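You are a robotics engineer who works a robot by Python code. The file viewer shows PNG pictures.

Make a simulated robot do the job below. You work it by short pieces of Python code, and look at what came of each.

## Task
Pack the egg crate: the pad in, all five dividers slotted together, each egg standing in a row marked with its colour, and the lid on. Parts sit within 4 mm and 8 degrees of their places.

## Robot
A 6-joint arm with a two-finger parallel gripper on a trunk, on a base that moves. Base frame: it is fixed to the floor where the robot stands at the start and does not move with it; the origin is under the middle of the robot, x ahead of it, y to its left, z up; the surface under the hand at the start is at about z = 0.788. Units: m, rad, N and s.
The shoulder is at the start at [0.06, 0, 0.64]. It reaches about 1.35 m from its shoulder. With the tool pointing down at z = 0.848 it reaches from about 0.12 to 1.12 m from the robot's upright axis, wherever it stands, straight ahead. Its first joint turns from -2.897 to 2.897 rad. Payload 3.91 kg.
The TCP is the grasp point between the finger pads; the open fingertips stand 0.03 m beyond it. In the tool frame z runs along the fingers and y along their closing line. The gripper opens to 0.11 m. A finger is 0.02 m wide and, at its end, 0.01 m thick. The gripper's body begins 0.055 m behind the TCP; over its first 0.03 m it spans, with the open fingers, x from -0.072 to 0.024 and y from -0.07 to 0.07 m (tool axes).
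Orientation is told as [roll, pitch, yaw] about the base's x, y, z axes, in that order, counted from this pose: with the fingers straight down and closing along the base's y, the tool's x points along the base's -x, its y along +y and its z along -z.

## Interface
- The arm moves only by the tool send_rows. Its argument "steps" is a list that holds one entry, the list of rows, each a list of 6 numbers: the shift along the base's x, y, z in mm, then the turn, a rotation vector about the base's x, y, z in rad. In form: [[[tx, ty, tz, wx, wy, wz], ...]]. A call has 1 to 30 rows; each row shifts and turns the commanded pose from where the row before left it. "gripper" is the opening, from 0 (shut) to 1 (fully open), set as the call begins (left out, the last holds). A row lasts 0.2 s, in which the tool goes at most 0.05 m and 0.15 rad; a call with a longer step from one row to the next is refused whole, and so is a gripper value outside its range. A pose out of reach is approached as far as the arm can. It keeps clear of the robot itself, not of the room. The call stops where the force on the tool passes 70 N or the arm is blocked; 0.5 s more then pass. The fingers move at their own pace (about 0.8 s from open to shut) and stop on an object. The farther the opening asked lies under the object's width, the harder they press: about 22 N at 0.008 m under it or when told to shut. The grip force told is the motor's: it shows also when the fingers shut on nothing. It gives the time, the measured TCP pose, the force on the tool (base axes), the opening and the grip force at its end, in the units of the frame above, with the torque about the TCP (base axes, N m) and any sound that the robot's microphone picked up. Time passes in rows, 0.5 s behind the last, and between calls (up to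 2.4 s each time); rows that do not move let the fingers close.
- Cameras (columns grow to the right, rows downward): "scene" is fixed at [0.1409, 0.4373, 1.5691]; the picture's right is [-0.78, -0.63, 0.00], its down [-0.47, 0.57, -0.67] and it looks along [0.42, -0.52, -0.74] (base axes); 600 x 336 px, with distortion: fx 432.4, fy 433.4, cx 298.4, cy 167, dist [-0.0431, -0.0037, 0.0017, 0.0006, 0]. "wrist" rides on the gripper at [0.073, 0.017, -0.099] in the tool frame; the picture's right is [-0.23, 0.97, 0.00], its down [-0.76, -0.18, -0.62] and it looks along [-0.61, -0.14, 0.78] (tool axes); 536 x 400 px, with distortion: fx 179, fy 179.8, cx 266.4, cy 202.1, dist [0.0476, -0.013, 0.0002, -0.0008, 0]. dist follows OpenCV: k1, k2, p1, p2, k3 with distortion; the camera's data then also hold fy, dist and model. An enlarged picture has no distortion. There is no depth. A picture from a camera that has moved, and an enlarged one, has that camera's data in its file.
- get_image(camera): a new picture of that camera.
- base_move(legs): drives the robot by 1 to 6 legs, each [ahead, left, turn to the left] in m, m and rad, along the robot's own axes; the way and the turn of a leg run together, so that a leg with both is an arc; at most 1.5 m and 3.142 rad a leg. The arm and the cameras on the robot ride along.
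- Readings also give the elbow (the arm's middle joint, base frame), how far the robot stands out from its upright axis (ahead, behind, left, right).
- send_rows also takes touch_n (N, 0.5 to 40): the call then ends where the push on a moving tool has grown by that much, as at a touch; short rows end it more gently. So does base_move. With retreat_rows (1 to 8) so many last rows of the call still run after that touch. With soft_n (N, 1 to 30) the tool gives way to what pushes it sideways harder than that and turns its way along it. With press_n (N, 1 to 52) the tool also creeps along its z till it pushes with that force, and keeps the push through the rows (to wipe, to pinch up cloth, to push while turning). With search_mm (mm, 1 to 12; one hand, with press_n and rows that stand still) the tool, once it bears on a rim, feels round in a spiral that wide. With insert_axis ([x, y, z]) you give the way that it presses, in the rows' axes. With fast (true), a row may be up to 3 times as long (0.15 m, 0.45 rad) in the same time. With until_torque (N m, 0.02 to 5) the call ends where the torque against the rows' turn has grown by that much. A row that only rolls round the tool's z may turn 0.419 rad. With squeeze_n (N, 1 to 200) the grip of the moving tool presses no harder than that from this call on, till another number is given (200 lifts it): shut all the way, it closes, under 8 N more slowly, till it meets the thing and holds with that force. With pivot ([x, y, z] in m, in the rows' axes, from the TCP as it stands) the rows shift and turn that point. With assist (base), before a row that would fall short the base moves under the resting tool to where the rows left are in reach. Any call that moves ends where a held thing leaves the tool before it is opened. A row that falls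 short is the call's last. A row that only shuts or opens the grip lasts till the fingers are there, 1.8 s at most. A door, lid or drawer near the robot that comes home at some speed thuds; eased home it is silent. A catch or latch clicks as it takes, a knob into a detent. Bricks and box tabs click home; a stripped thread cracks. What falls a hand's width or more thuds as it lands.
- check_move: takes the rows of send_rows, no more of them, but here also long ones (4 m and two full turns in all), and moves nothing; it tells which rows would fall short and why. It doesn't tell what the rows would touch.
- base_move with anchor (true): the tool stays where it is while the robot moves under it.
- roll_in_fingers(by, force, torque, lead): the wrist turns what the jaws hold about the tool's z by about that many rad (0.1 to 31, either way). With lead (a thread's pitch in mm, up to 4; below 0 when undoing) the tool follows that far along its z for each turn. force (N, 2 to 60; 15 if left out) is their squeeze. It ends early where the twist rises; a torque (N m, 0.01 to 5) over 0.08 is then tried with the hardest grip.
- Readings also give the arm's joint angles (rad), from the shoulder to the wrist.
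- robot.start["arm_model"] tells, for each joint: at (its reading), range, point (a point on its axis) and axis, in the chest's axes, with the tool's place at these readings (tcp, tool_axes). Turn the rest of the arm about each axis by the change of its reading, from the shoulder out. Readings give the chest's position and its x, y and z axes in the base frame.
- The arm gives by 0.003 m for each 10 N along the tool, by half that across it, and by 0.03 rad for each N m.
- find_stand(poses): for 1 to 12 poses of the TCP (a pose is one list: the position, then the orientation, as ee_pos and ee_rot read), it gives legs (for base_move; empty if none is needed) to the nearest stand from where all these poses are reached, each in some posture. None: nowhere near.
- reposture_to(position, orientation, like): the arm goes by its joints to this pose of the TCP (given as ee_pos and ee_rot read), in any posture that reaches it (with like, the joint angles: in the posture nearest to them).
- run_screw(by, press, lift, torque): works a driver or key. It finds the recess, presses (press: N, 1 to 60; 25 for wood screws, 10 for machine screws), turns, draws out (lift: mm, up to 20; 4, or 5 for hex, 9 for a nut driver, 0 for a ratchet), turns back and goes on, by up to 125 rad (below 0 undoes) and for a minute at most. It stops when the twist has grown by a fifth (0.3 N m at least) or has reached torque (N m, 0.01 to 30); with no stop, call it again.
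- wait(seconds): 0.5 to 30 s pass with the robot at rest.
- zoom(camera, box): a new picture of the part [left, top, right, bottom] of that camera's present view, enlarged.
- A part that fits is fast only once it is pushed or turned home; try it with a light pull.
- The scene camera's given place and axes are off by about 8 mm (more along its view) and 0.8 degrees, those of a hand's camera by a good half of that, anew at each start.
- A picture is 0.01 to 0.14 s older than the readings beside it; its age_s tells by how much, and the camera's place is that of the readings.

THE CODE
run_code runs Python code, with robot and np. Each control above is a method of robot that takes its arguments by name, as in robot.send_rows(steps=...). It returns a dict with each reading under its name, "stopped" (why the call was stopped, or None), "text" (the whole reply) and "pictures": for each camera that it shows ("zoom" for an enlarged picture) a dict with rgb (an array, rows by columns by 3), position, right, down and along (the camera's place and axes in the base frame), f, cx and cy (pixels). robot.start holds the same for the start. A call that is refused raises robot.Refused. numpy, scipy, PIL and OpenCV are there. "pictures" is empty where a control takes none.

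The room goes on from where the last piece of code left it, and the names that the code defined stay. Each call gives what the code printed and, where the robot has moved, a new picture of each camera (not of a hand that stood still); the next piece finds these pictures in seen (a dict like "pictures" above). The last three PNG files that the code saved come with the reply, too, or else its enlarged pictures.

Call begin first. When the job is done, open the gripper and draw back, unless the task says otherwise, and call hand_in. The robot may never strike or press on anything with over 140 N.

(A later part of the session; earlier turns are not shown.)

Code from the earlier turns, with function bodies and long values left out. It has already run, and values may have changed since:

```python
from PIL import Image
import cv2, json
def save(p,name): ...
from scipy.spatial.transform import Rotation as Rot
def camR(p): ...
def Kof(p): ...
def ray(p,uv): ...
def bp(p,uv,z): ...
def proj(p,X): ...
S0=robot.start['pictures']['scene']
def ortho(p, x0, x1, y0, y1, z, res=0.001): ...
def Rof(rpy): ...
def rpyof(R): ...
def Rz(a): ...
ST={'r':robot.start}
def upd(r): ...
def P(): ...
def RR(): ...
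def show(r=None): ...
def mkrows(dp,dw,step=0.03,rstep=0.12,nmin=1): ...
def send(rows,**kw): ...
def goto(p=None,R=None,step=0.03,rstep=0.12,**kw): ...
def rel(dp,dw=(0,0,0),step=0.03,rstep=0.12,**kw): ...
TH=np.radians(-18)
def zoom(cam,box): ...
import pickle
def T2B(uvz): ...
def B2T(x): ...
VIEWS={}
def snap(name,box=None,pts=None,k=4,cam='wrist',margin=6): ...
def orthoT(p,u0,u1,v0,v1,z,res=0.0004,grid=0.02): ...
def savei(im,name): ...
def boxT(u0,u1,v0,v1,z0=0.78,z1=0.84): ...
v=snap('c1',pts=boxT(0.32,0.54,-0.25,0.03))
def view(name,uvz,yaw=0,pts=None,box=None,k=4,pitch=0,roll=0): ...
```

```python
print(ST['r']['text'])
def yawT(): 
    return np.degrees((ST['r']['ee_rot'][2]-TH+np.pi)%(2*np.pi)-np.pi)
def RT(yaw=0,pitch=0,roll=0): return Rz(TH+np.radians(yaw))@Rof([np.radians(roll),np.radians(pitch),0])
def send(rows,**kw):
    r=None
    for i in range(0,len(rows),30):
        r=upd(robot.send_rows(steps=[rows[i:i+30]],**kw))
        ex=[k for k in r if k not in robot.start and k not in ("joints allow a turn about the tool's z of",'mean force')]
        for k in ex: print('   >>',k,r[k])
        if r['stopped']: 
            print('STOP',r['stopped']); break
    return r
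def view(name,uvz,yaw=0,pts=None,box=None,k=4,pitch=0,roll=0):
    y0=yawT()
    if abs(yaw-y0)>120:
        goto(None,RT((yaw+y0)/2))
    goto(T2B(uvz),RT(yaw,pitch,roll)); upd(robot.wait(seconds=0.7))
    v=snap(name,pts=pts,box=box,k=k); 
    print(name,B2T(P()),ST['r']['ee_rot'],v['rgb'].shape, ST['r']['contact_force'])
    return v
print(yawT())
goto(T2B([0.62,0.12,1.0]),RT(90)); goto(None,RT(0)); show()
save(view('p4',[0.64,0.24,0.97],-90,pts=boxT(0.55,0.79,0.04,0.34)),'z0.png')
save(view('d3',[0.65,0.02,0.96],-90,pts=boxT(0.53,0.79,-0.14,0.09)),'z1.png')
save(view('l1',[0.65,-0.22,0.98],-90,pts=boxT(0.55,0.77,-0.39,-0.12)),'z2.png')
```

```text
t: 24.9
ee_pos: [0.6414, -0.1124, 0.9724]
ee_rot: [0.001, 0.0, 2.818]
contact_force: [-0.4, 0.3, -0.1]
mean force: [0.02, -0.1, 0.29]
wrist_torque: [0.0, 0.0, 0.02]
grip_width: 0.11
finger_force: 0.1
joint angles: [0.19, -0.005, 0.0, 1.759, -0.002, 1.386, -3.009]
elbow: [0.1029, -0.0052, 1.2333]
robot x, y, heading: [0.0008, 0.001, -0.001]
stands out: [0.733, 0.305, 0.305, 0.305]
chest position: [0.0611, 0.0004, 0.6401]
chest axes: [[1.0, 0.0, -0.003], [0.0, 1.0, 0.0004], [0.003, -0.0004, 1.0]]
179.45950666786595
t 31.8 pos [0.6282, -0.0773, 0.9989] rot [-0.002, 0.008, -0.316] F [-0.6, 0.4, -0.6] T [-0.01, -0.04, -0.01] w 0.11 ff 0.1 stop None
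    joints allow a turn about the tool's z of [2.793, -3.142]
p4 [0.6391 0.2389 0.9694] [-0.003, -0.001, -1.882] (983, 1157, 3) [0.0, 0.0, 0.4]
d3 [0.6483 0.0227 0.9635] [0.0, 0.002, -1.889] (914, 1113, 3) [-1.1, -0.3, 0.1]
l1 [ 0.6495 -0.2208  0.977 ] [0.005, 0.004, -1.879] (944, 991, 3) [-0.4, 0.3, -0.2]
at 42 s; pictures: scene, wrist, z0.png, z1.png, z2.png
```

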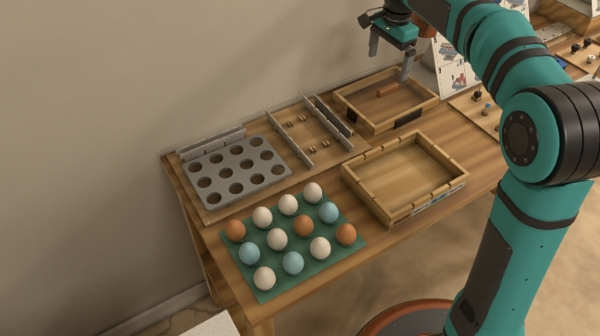

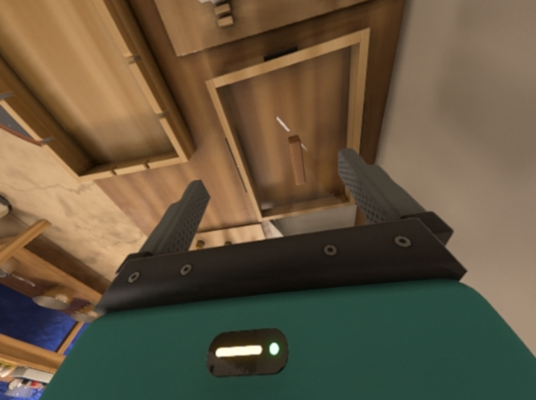

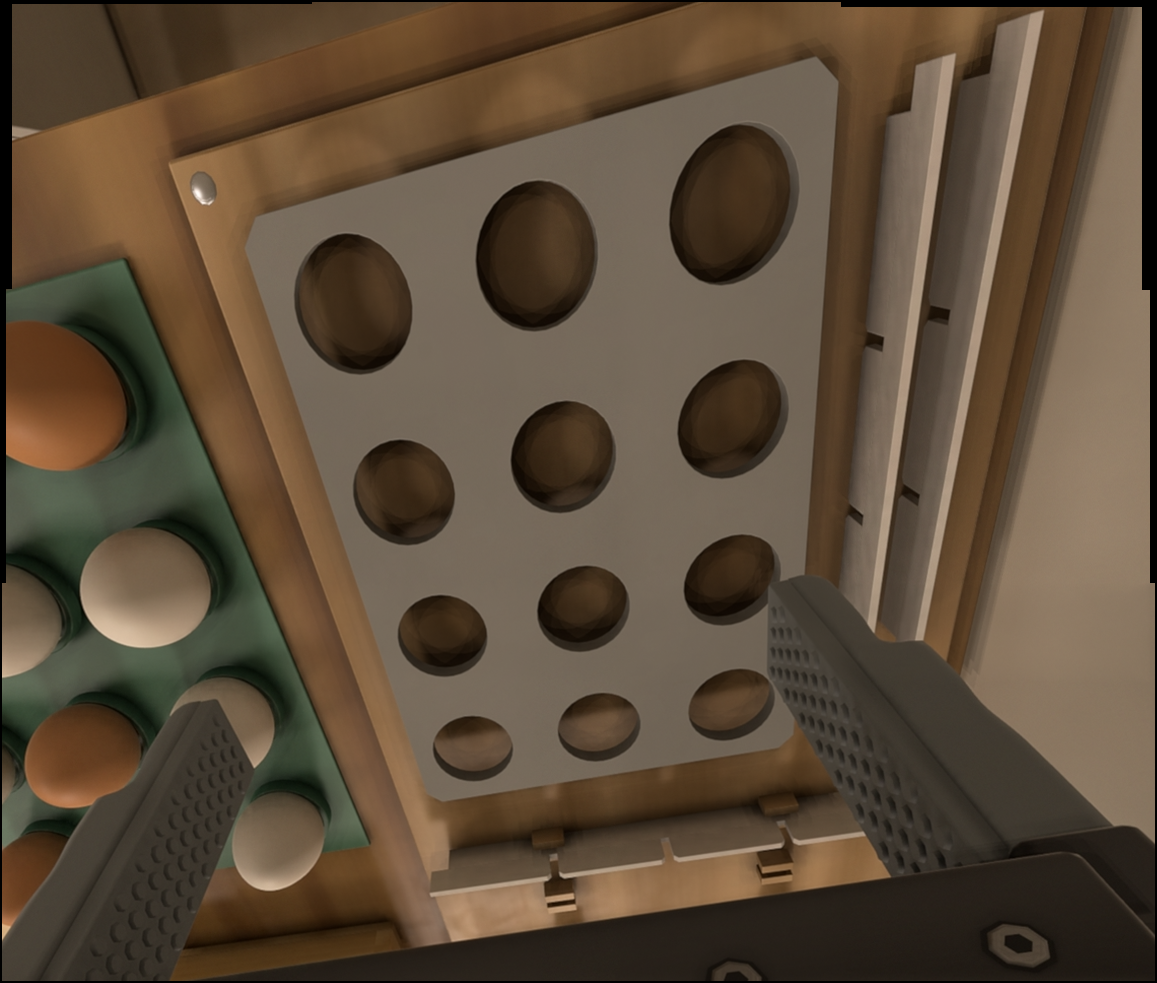

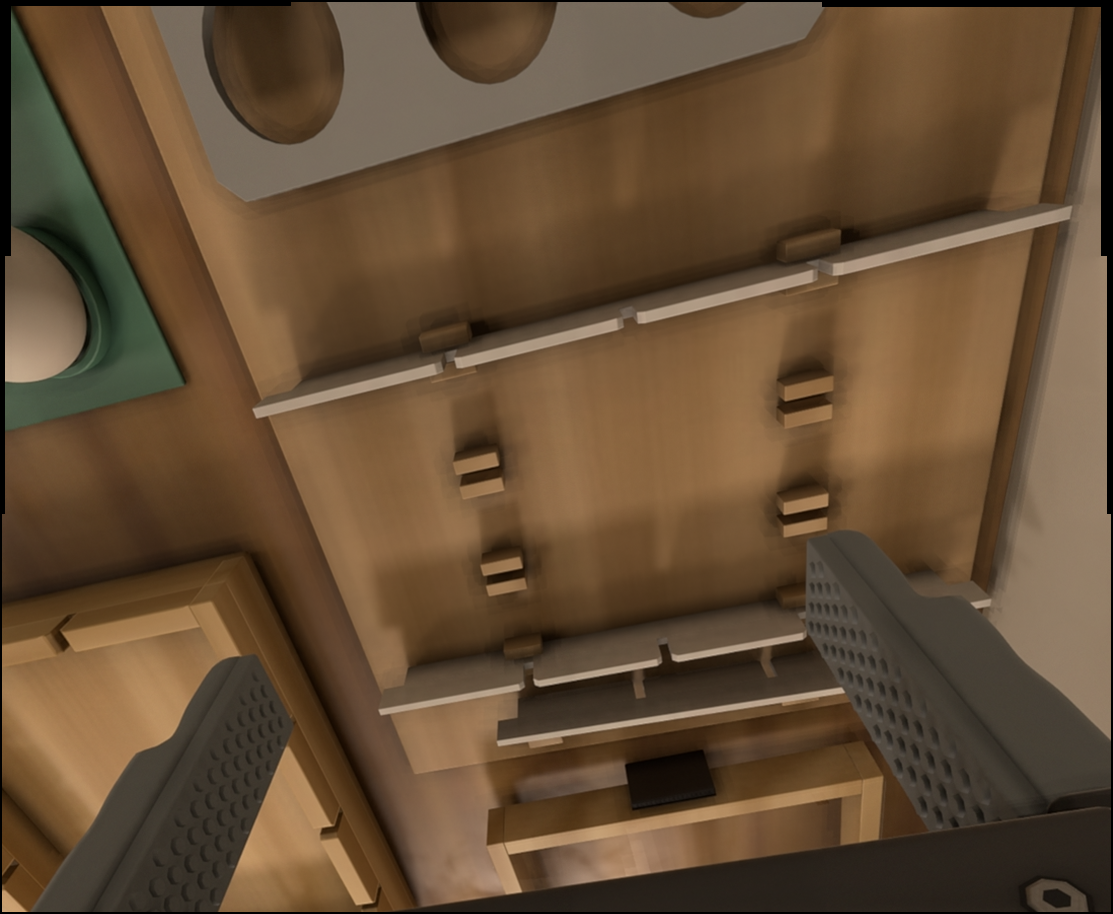

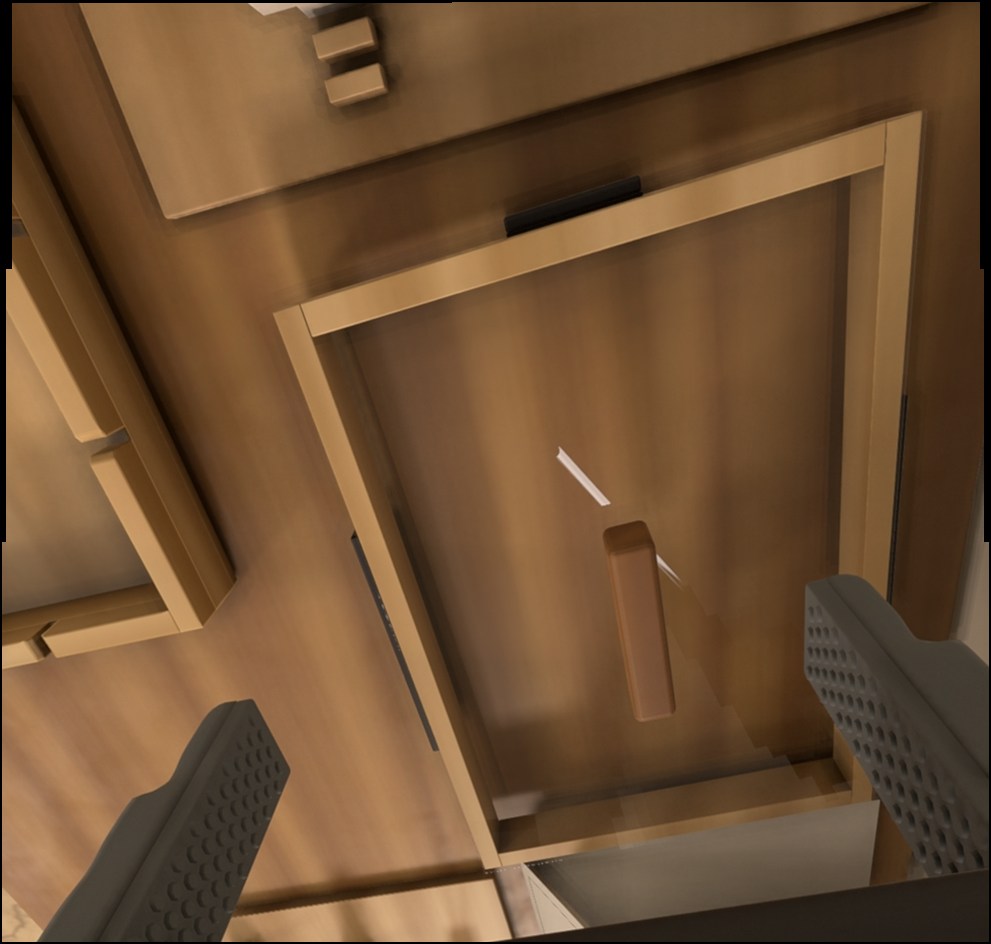

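```python
goto(T2B([0.58,-0.05,1.02]),RT(-45))
pb=boxT(0.56,0.79,0.08,0.34)
save(view('p5',[0.60,0.13,0.96],0,roll=25,pts=pb),'z0.png')
save(view('p6',[0.60,0.24,0.97],0,roll=-22,pts=pb),'z1.png')
save(view('p7',[0.60,0.21,0.95],0,pitch=-22,pts=pb),'z2.png')
pickle.dump(VIEWS,open('views.pkl','wb'))
```

```text
p5 [0.6002 0.1289 0.9612] [0.439, 0.001, -0.311] (835, 851, 3) [0.5, 0.8, -0.4]
p6 [0.6023 0.2411 0.9709] [-0.387, 0.001, -0.316] (813, 1011, 3) [-0.5, -0.3, -0.1]
p7 [0.5998 0.2094 0.9502] [-0.001, -0.384, -0.308] (851, 1345, 3) [0.0, -0.2, -0.2]
at 53 s; pictures: scene, wrist, z0.png, z1.png, z2.png
```

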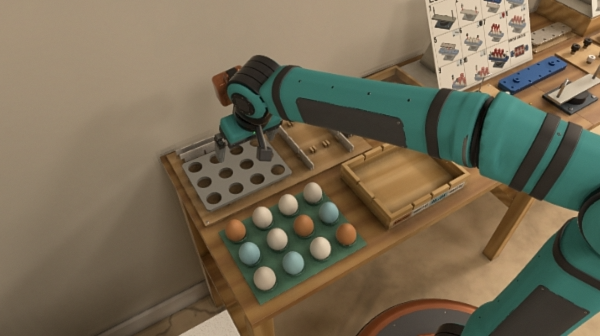

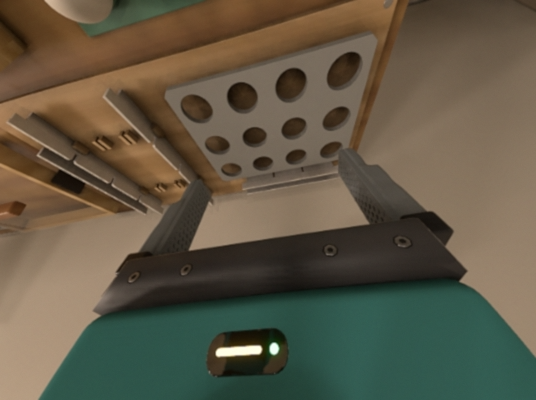

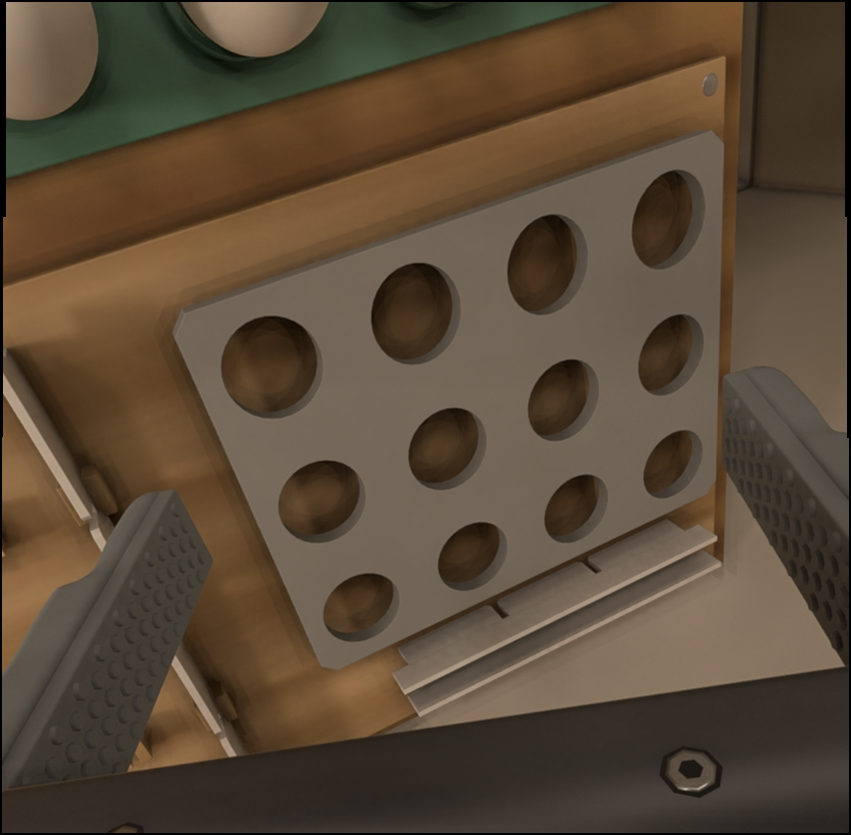

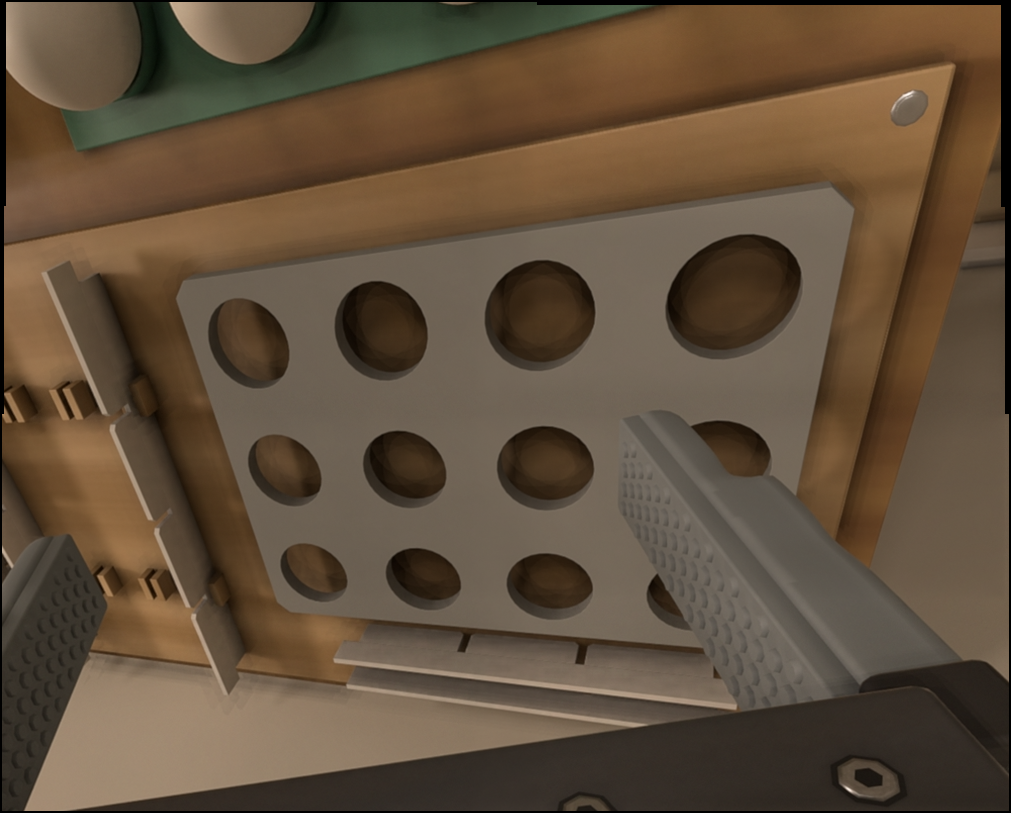

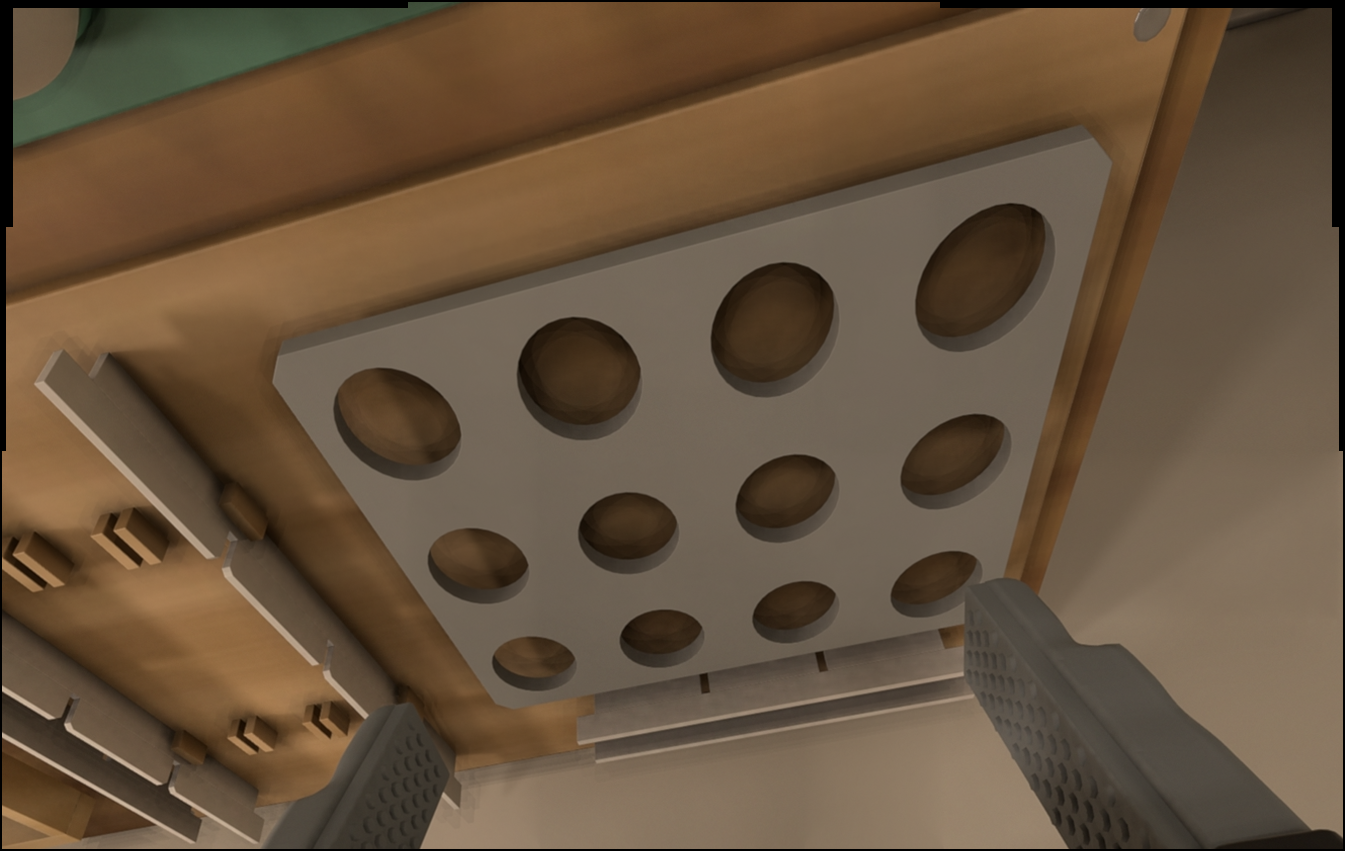

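```python
from scipy.optimize import least_squares
from scipy.ndimage import map_coordinates, gaussian_filter
obs={'p1':{(0,0):(348,443),(0,3):(844,321),(2,0):(453,712),(2,2):(705,664)},
'p2':{(2,0):(544,423),(0,0):(886,339),(2,3):(688,807),(0,3):(929,768)},
'p3':{(2,3):(399,417),(2,0):(881,276),(0,3):(607,706),(0,0):(990,623)},
'p4':{(0,3):(353,304),(2,3):(734,203),(0,0):(472,748),(2,0):(731,704)},
'p5':{(0,0):(271,367),(0,3):(668,219),(2,0):(361,607),(2,3):(672,464)},
'p6':{(0,0):(248,343),(0,3):(733,296),(2,0):(314,572),(2,2):(549,586)},
'p7':{(0,0):(397,423),(0,3):(985,277),(2,0):(534,663),(2,3):(936,584)}}
HE=np.zeros(7)  # camera-frame translation, rotation, focal scale
def cpose(v,he=None,dv=None):
    he=HE if he is None else he
    R=camR(v); c=np.array(v['position'],float)
    if v.get('cam','wrist')=='scene': 
        he=HS
    c=c+R@he[:3]; R=R@Rot.from_rotvec(he[3:6]).as_matrix()
    if dv is None: dv=v.get('dv')
    if dv is not None:
        c=c+dv[:3]; R=Rot.from_rotvec(dv[3:6]).as_matrix()@R
    return c,R,v['f']*(1+he[6])
HS=np.zeros(7)
def pj(v,XT,he=None,dv=None):
    c,R,f=cpose(v,he,dv)
    Xc=(T2B(np.array(XT,float).reshape(-1,3))-c)@R
    return Xc[:,:2]/Xc[:,2:]*f+[v['cx'],v['cy']]
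def rayT(v,uv,he=None,dv=None):
    c,R,f=cpose(v,he,dv); uv=np.array(uv,float).reshape(-1,2)
    d=np.c_[(uv-[v['cx'],v['cy']])/f,np.ones(len(uv))]@R.T
    return B2T(c),B2T(d/np.linalg.norm(d,axis=1,keepdims=True))
def bpT(v,uv,z,he=None,dv=None):
    c,d=rayT(v,uv,he,dv); return c+d*((z-c[2])/d[:,2])[:,None]
def hole(pp,i,j):
    a=pp[3]; l=np.array([(i-1)*pp[4],(j-1.5)*pp[5]])
    return np.array([pp[0]+np.cos(a)*l[0]-np.sin(a)*l[1],pp[1]+np.sin(a)*l[0]+np.cos(a)*l[1],pp[2]])
def res0(x):
    he=np.r_[x[6:12],0]; out=[]
    for n,o in obs.items():
        for (i,j),uv in o.items(): out+=list(pj(VIEWS[n],hole(x,i,j),he)[0]-uv)
    return np.array(out)
s=least_squares(res0,np.r_[0.66,0.21,0.80,0,0.053,0.053,np.zeros(6)],x_scale=0.01)
print(s.x,np.sqrt(np.mean(s.fun**2)))
PP=np.r_[s.x[:6],0.0155]; HE=np.r_[s.x[6:12],0]
def gray(v):
    if 'g' not in v: v['g']=gaussian_filter(v['rgb'].astype(np.float32),(0.7,0.7,0))
    return v['g']
def samp(v,uv):
    g=gray(v); uv=np.asarray(uv)
    return np.stack([map_coordinates(g[...,c],[uv[...,1],uv[...,0]],order=1,mode='constant') for c in range(3)],-1)
# radial profile check
v=VIEWS['p1']; c=hole(PP,1,1)
for a in (0,np.pi/2,np.pi,-np.pi/2):
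    rs=np.arange(0.012,0.019,0.0005)
    print(samp(v,pj(v,c+np.outer(rs,[np.cos(a),np.sin(a),0])))[:,2].round())
```

```text
[ 0.6653  0.2166  0.808  -0.0143  0.0559  0.0559 -0.0005  0.0001 -0.001  -0.0033 -0.0053 -0.0045] 1.2635872708404223
[18. 17. 16. 16. 20. 33. 47. 53. 55. 57. 58. 64. 80. 91.]
[30. 29. 27. 26. 26. 25. 23. 22. 21. 22. 22. 24. 47. 85.]
[21. 21. 19. 18. 17. 13. 12. 11. 11. 11. 15. 49. 85. 93.]
[ 8.  7.  7.  7.  7.  7. 11. 22. 31. 31. 44. 72. 89. 90.]
at 53 s; pictures: none, as the robot has not moved
```

```python
PP[6]=0.018
def hole_edges(v,PP,win=0.0025):
    out=[]
    for i in range(3):
        for j in range(4):
            c=hole(PP,i,j)
            for a in np.arange(0,2*np.pi,np.pi/12):
                d=np.array([np.cos(a),np.sin(a),0]); rs=np.arange(PP[6]+win+0.001,PP[6]-win,-0.0001)
                uv=pj(v,c+np.outer(rs,d)); 
                H,W=v['rgb'].shape[:2]
                if uv.min()<15 or uv[:,0].max()>W-15 or uv[:,1].max()>H-15: continue
                col=samp(v,uv); b=col[:,2]
                ref=col[:8].mean(0)
                if b[:8].std()>1.5 or not(1.12<ref[0]/ref[2]<1.45) or ref[2]<60: continue
                g=-np.gradient(b)
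                k=np.where(b<ref[2]-6)[0]
                if len(k)==0: continue
                k=k[0]; seg=slice(max(k-3,1),min(k+8,len(b)-1)); km=seg.start+np.argmax(g[seg])
                lo,hi=max(km-3,0),min(km+4,len(b)); w=np.clip(g[lo:hi],0,None)
                if w.sum()<5: continue
                kk=(w*np.arange(lo,hi)).sum()/w.sum()
                out.append((i,j,*pj(v,c+d*(rs[0]-kk*0.0001))[0]))
    return np.array(out)
names=list(obs)
for n in names: VIEWS[n].pop('dv',None)
for it in range(3):
    E={n:hole_edges(VIEWS[n],PP,0.0025 if it==0 else 0.0015) for n in names}
    def res1(x):
        pp=x[:7]; he=x[7:14]; out=[]
        for k,n in enumerate(names):
            dv=x[14+6*k:20+6*k]; e=E[n]
            X=bpT(VIEWS[n],e[:,2:],pp[2],he,dv)
            C=np.array([[hole(pp,i,j) for j in range(4)] for i in range(3)])[e[:,0].astype(int),e[:,1].astype(int)]
            out.append((np.linalg.norm(X-C,axis=1)-pp[6])/0.0002)
            out.append(dv/np.r_[[0.0003]*3,[0.001]*3])
        out.append(he[6:]/0.002)
        return np.concatenate(out)
    x0=np.r_[PP,HE,np.concatenate([VIEWS[n].get('dv',np.zeros(6)) for n in names])]
    s=least_squares(res1,x0,x_scale=0.001,loss='soft_l1')
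    PP=s.x[:7]; HE=s.x[7:14]
    for k,n in enumerate(names): VIEWS[n]['dv']=s.x[14+6*k:20+6*k]
    print({n:len(E[n]) for n in names}, np.median(np.abs(s.fun))*0.2)
print('PP',PP*1000,'HE',HE*1000)
for n in names: print(n,VIEWS[n]['dv']*1000)
cov=np.linalg.inv(s.jac.T@s.jac); print(np.sqrt(np.diag(cov))[:14]*1000)
```

```text
{'p1': 285, 'p2': 288, 'p3': 288, 'p4': 281, 'p5': 288, 'p6': 261, 'p7': 285} 0.0515962424268053
{'p1': 283, 'p2': 288, 'p3': 288, 'p4': 284, 'p5': 288, 'p6': 262, 'p7': 285} 0.05511980053271581
{'p1': 283, 'p2': 288, 'p3': 288, 'p4': 284, 'p5': 288, 'p6': 261, 'p7': 285} 0.0573250105197036
PP [665.1944 216.4323 809.0839 -13.2271  55.3846  55.3949  17.514 ] HE [-0.9884 -0.3341  0.1158 -2.5967 -3.7742 -4.8591  0.1856]
p1 [ 0.2368 -0.7772 -0.6639 -0.5448 -0.5544  1.2926]
p2 [-0.0448 -0.255  -0.0015  0.0977 -0.895  -1.1693]
p3 [-0.0206  0.4002 -0.1004  0.4094 -1.9927 -0.3206]
p4 [ 0.2474 -0.2875  1.2558 -0.145  -0.4116 -0.8132]
p5 [ 0.2656  0.2218 -0.3424  0.1686 -0.7409  1.4592]
p6 [-0.4072 -0.0079  0.0263  0.1903  0.0308  0.6481]
p7 [-0.6098  0.6351  0.7355  2.3177  0.165  -0.3283]
[0.2589 0.2821 0.7272 1.9427 0.288  0.2863 0.0909 0.2966 0.6114 1.3655 0.5377 1.3372 1.5359 0.6016]
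at 53 s; pictures: none, as the robot has not moved
```

```python
def tri(o,verbose=True):
    A=np.zeros((3,3)); b=np.zeros(3); L=[]
    for n,uv in o.items():
        c,d=rayT(VIEWS[n],uv); d=d[0]; M=np.eye(3)-np.outer(d,d); A+=M; b+=M@c; L.append((c,M))
    X=np.linalg.solve(A,b)
    return X,np.array([np.linalg.norm(M@(X-c)) for c,M in L])
pts={'L1n':{'d1':(745,182),'p1':(67,382),'d3':(255,412),'d2':(812,607)},
'L1f':{'d1':(787,816),'p1':(367,890),'d3':(1072,212),'p2':(113,203)},
'L2n':{'d1':(349,293),'d2':(815,302),'d3':(380,711)},'L2f':{'d1':(546,853),'d2':(139,449),'d3':(990,603)},
'S1n':{'d1':(330,465),'d2':(666,242),'d3':(498,741)},'S1f':{'d1':(483,846),'d2':(119,359)},
'S2r':{'p1':(492,808),'p2':(404,478),'p3':(802,59)},'S2l':{'p1':(893,742),'p2':(602,866),'p3':(181,254),'p4':(950,56)},
'S3r':{'p1':(509,835),'p2':(359,503)},'S3l':{'p1':(899,774),'p2':(568,877),'p3':(102,169),'p4':(1038,13)},
'Bnr':{'d1':(199,303),'d2':(815,58),'d3':(415,772),'l1':(167,219)},'Bfr':{'d1':(450,841),'d2':(62,258)},
'Bnl':{'p1':(980,97),'p2':(1022,800),'p4':(169,162),'p5':(724,57),'p6':(954,64)},
'lid_nl':{'d1':(168,424),'l1':(274,314)},'lid_nl_top':{'d1':(132,436),'l1':(274,314),'d3':(488,845)},'lid_fl':{'l1':(921,112),'d2':(73,159),'d3':(883,777)},
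'mat':{'p1':(85,238),'e1':(497,647),'p3':(1184,714),'d3':(185,386),'d1':(748,25)},
'padcorner':{'p1':(258,374),'p2':(970,236),'p5':(183,312),'p6':(184,281),'p7':(281,355)},
'padcorner_bot':{'p7':(280,341),'p5':(183,308),'p6':(185,277)}}
for k,o in pts.items():
    X,e=tri(o); print(k,X*1000,e*1000)
cb=boxT(0.32,0.54,-0.25,0.03)
goto(T2B([0.52,0.10,1.0]),RT(0))
save(view('c2',[0.43,-0.16,0.96],90,pts=cb),'z0.png')
save(view('c3',[0.41,-0.06,0.96],-90,pts=cb),'z1.png')
save(view('c4',[0.40,-0.11,0.94],0,pitch=-15,pts=cb),'z2.png')
```

```text
L1n [569.5936  56.6972 817.098 ] [0.5617 0.7235 0.482  0.5684]
L1f [809.3162  53.6993 814.4711] [0.6567 0.6557 1.721  0.8746]
L2n [567.9677 -62.1179 817.8289] [1.1745 1.0035 0.1924]
L2f [805.2452 -66.1974 817.2705] [1.2288 0.7058 0.6312]
S1n [611.5814 -89.1248 817.3523] [1.0362 0.9416 0.2086]
S1f [795.6811 -95.518  814.689 ] [0.7334 0.7334]
S2r [766.7905 134.7495 817.9038] [1.8265 1.1307 2.9104]
S2l [770.3501 317.0381 818.4759] [0.3724 0.8867 0.2116 0.3393]
S3r [786.1161 139.149  818.3265] [0.3403 0.3403]
S3l [789.2398 320.2148 818.3738] [0.1446 0.8277 0.2679 0.4335]
Bnr [ 559.2088 -122.6276  785.5873] [1.4841 1.1971 0.3044 1.3591]
Bfr [ 815.2191 -125.4339  783.3307] [0.8384 0.8384]
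Bnl [566.2966 344.7245 788.751 ] [0.0923 0.3862 0.2556 0.2588 0.1553]
lid_nl [ 587.477  -152.0259  793.9372] [4.2463 4.2463]
lid_nl_top [ 589.6029 -153.5076  812.8648] [1.0131 0.462  0.6517]
lid_fl [ 774.0799 -148.8725  815.5532] [0.834  0.8534 0.2682]
mat [535.3047  65.777  781.6527] [1.318  0.1902 0.8665 1.5117 1.1162]
padcorner [582.5002 114.0658 807.8317] [0.3624 0.3435 0.3104 0.412  0.7681]
padcorner_bot [581.4123 114.6099 805.794 ] [1.1918 0.1315 1.0892]
c2 [ 0.4295 -0.1601  0.9602] [-0.005, 0.009, 1.249] (995, 1013, 3) [0.0, 1.1, -0.3]
c3 [ 0.4095 -0.062   0.9601] [0.001, -0.004, -1.894] (988, 1056, 3) [0.3, 0.2, -0.9]
c4 [ 0.3993 -0.11    0.9415] [0.0, -0.26, -0.311] (870, 1678, 3) [0.0, 0.4, -0.1]
at 71 s; pictures: scene, wrist, z0.png, z1.png, z2.png
```

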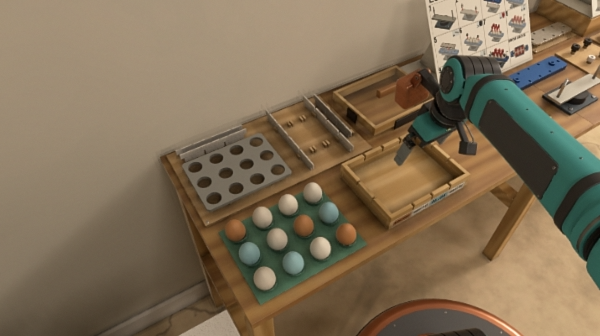

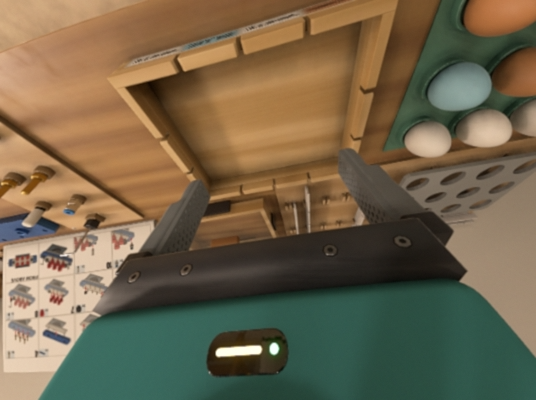

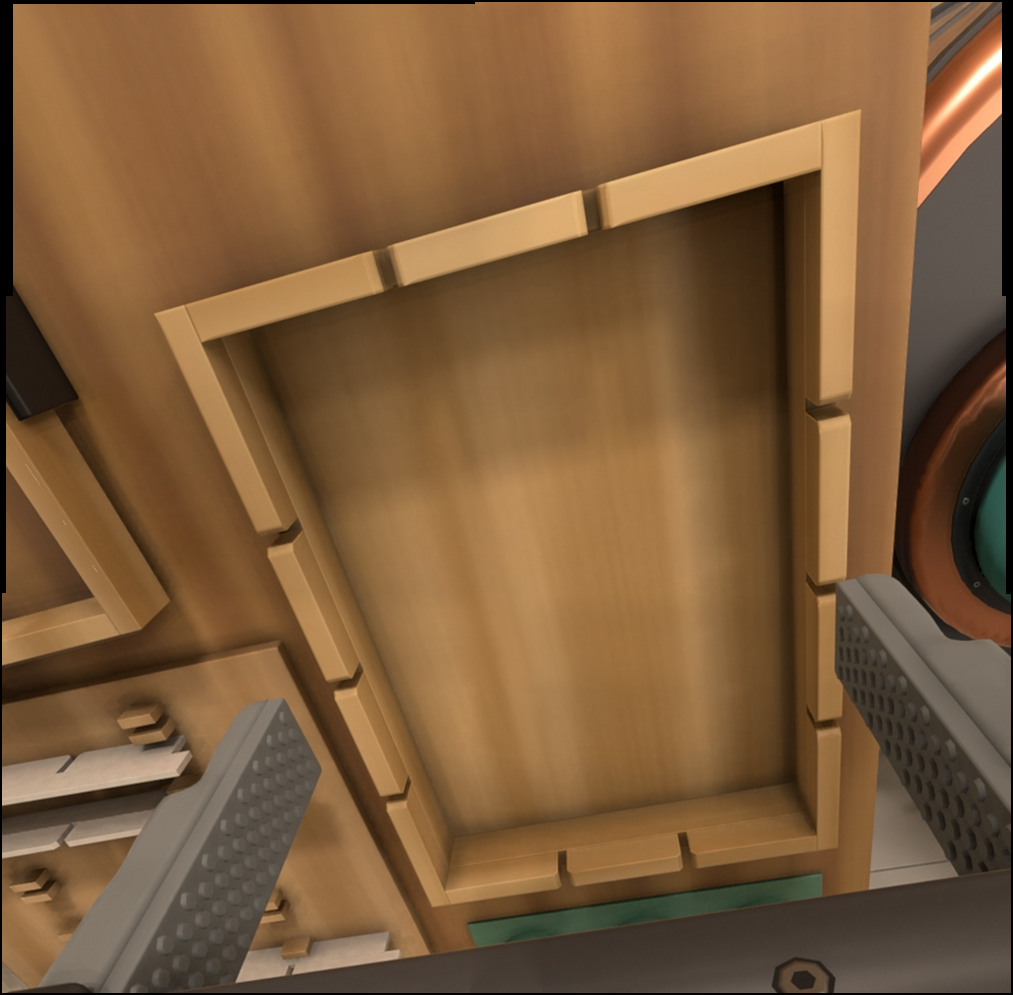

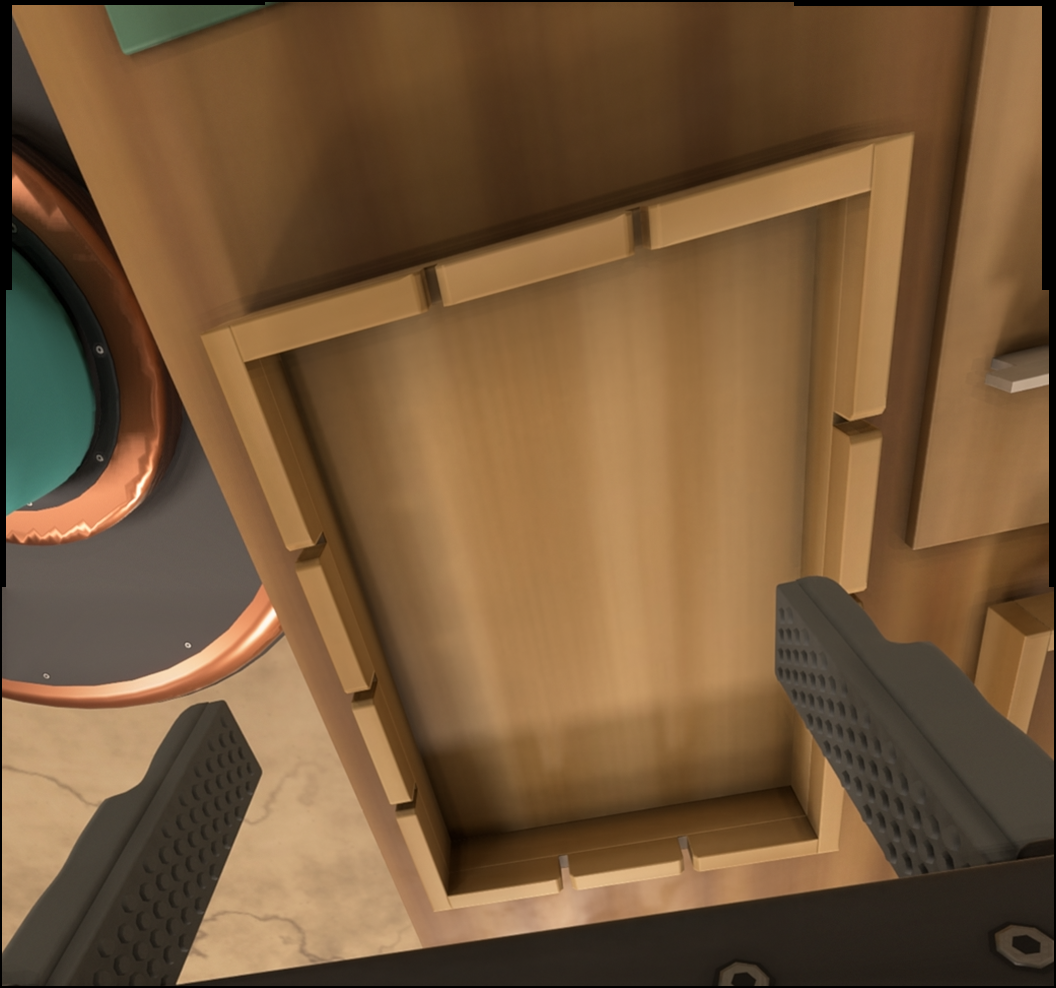

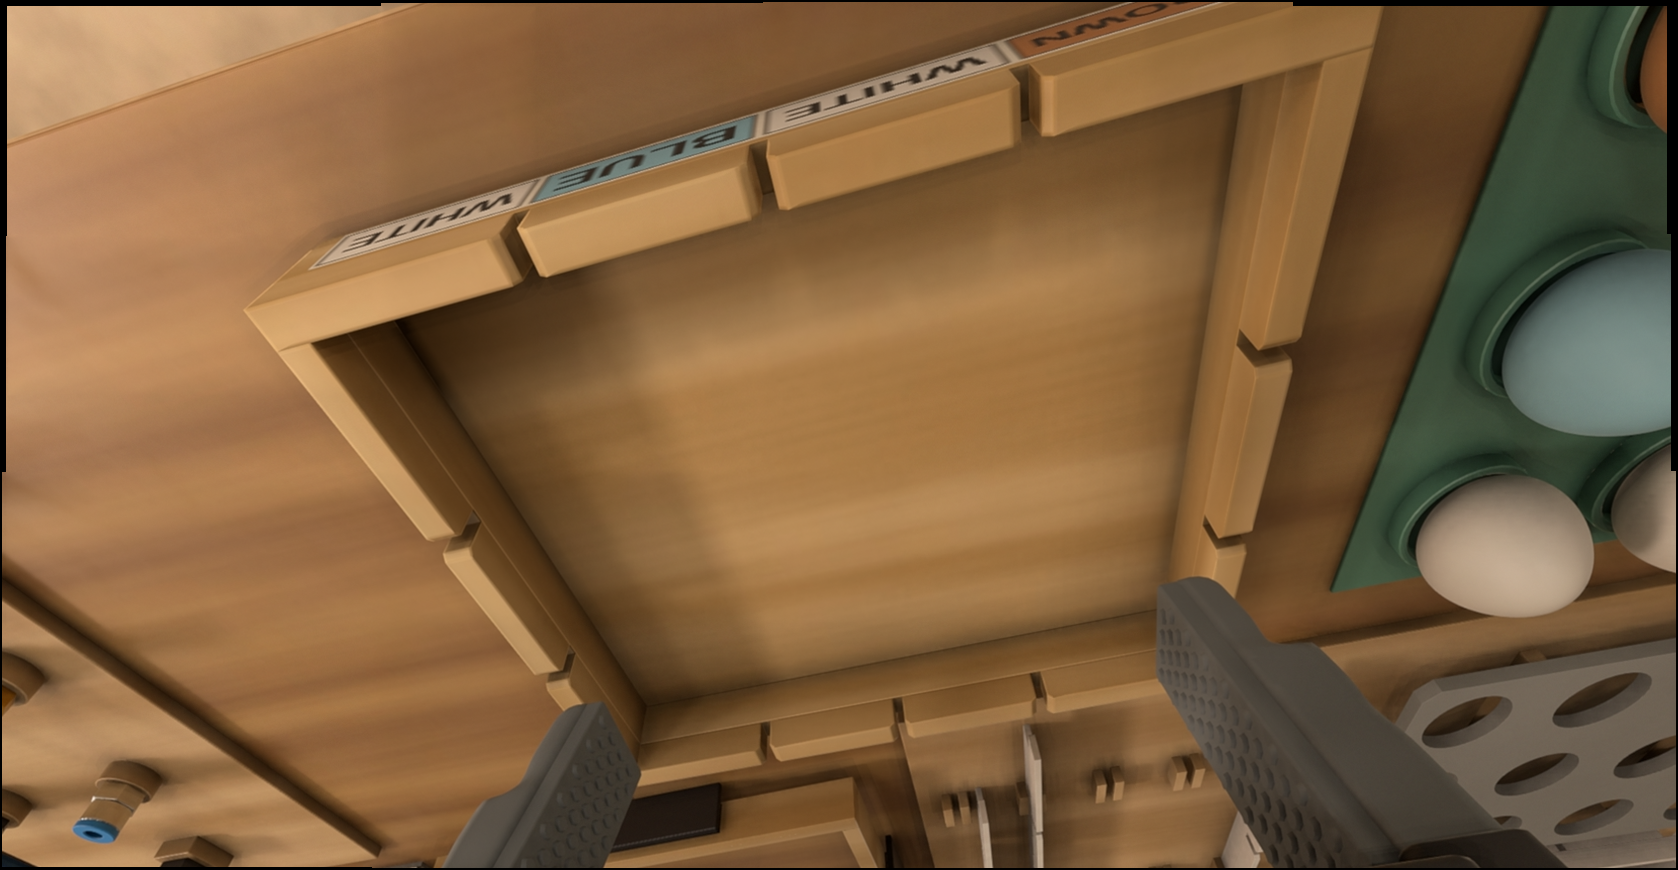

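```python
pts={'NR':{'c1':(177,331),'c2':(860,110),'c3':(435,910),'c4':(245,311)},'NL':{'c1':(1068,80),'c2':(836,848),'c3':(202,337)},
'FR':{'c1':(440,812),'c2':(155,314),'c3':(837,850)},'FL':{'c2':(433,905),'c3':(913,133)},
'iNR':{'c1':(223,358),'c2':(820,169),'c3':(449,893),'c4':(311,343)},'iNL':{'c1':(1027,139),'c2':(816,836),'c3':(245,362),'c4':(1323,62)},
'iFR':{'c1':(453,795),'c2':(201,342),'c3':(818,839)},'iFL':{'c2':(445,890),'c3':(871,191)},
'fFR':{'c1':(467,746),'c3':(790,787),'c4':(647,707)}}
for k,o in pts.items():
    X,e=tri(o); print(k,X*1000,e*1000)
def rect(v,O,A,B,na,nb,res):
    # plane image: pixel (x,y) -> O + A*x*res + B*y*res (table frame)
    X,Y=np.meshgrid(np.arange(na),np.arange(nb))
    Q=np.array(O)+X.reshape(-1,1)*res*np.array(A)+Y.reshape(-1,1)*res*np.array(B)
    uv=pj(v,Q).reshape(nb,na,2).astype(np.float32)
    return cv2.remap(v['rgb'],uv[...,0],uv[...,1],cv2.INTER_CUBIC)
def top(v,u0,u1,v0,v1,z,res=0.0003,grid=0.01):
    if isinstance(v,str): v=VIEWS[v]
    im=rect(v,[u1,v1,z],[0,-1,0],[-1,0,0],int((v1-v0)/res),int((u1-u0)/res),res)
    for u in np.arange(np.ceil(u0/grid)*grid,u1,grid):
        y=int(round((u1-u)/res)); cv2.line(im,(0,y),(8,y),(255,255,0),1); cv2.putText(im,f'{u*1000:.0f}',(10,y+4),0,0.35,(255,255,0),1)
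    for w in np.arange(np.ceil(v0/grid)*grid,v1,grid):
        x=int(round((v1-w)/res)); cv2.line(im,(x,0),(x,8),(255,255,0),1); cv2.putText(im,f'{w*1000:.0f}',(x-12,20),0,0.3,(255,255,0),1)
    return im
```

```text
NR [ 339.9011 -234.5216  825.4543] [0.9872 0.293  0.4408 0.4333]
NL [343.3609   4.9166 826.4032] [1.3836 1.1918 0.3258]
FR [ 523.7934 -237.0837  825.258 ] [1.2474 1.2247 0.3322]
FL [527.4886   2.7943 825.4332] [0.1219 0.1219]
iNR [ 348.929  -226.0486  824.6038] [1.2258 0.4403 0.8406 0.6138]
iNL [351.9789  -3.621  825.8913] [1.2789 0.8556 0.3551 0.4258]
iFR [ 515.3873 -227.9287  825.3916] [0.926  0.7421 0.5195]
iFL [518.5829  -5.9696 825.8208] [0.1141 0.1141]
fFR [ 514.4501 -228.3014  789.4778] [0.9615 0.2456 0.7485]
at 71 s; pictures: none, as the robot has not moved
```

```python
THold=TH; TH=THold-0.0145
def o2n(x): return B2T(np.array(x,float)@Rz(THold).T)
PP[:3]=o2n(PP[:3]); PP[3]+=0.0145
print(PP*1000)
for k,x in {'crate':[0.4336,-0.116,0.8255],'L1n':[.5696,.0567,.8175],'L1f':[.8093,.0537,.8175],'L2n':[.568,-.0621,.8175],'L2f':[.8052,-.0662,.8175],'S1n':[.6116,-.0891,.8175],'S1f':[.7957,-.0955,.8175],'S2r':[.7668,.1347,.818],'S2l':[.7704,.317,.818],'S3r':[.7861,.1391,.818],'S3l':[.7892,.3202,.818]}.items(): print(k,o2n(x)*1000)
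def side(v,A,B,z0,z1,res=0.00025,grid=0.01):
    if isinstance(v,str): v=VIEWS[v]
    A=np.array(A,float); B=np.array(B,float); L=np.linalg.norm(B-A); d=(B-A)/L
    im=rect(v,[A[0],A[1],z1],[d[0],d[1],0],[0,0,-1],int(L/res),int((z1-z0)/res),res)
    for z in np.arange(np.ceil(z0/grid)*grid,z1,grid):
        y=int(round((z1-z)/res)); cv2.line(im,(0,y),(8,y),(255,255,0),1); cv2.putText(im,f'{z*1000:.0f}',(10,y+4),0,0.35,(255,255,0),1)
    ax=np.argmax(np.abs(d)); lo,hi=sorted([A[ax],B[ax]])
    for w in np.arange(np.ceil(lo/grid)*grid,hi,grid):
        x=int(round((w-A[ax])/d[ax]/res)); cv2.line(im,(x,0),(x,8),(255,255,0),1); cv2.putText(im,f'{w*1000:.0f}',(x-12,20),0,0.3,(255,255,0),1)
    return im
def vst(ims):
    W=max(i.shape[1] for i in ims); return np.vstack([np.pad(i,((0,4),(0,W-i.shape[1]),(0,0))) for i in ims])
def hst(ims):
    H=max(i.shape[0] for i in ims); return np.hstack([np.pad(i,((0,H-i.shape[0]),(0,4),(0,0))) for i in ims])
savei(vst([side('d2',[0.555,0.0635],[0.825,0.0635],0.775,0.83),side('p4',[0.555,0.067],[0.825,0.067],0.775,0.83),side('p7',[0.763,0.335],[0.763,0.135],0.775,0.83),side('p6',[0.763,0.335],[0.763,0.135],0.775,0.83),
  side('c4',[0.5185,0.02],[0.5185,-0.24],0.78,0.835),side('p7',[0.5805,0.345],[0.5805,0.11],0.78,0.82)]),'z0.png')
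savei(top('p1',0.56,0.82,0.10,0.36,PP[2]),'z1.png')
savei(top('c2',0.33,0.545,-0.245,0.025,0.8255),'z2.png')
```

```text
[661.9863 226.0545 809.0839   1.2729  55.3846  55.3949  17.514 ]
crate [ 435.2364 -109.7008  825.5   ]
L1n [568.718  64.953 817.5  ]
L1f [808.4363  65.4288 817.5   ]
L2n [568.8407 -53.8578 817.5   ]
L2f [806.0752 -54.518  817.5   ]
S1n [612.8276 -80.2227 817.5   ]
S1f [797.0011 -83.9527 817.5   ]
S2r [764.7663 145.8041 818.    ]
S2l [765.7227 328.1371 818.    ]
S3r [784.0005 150.4834 818.    ]
S3l [784.4743 331.6093 818.    ]
at 71 s; pictures: z0.png, z1.png, z2.png
```

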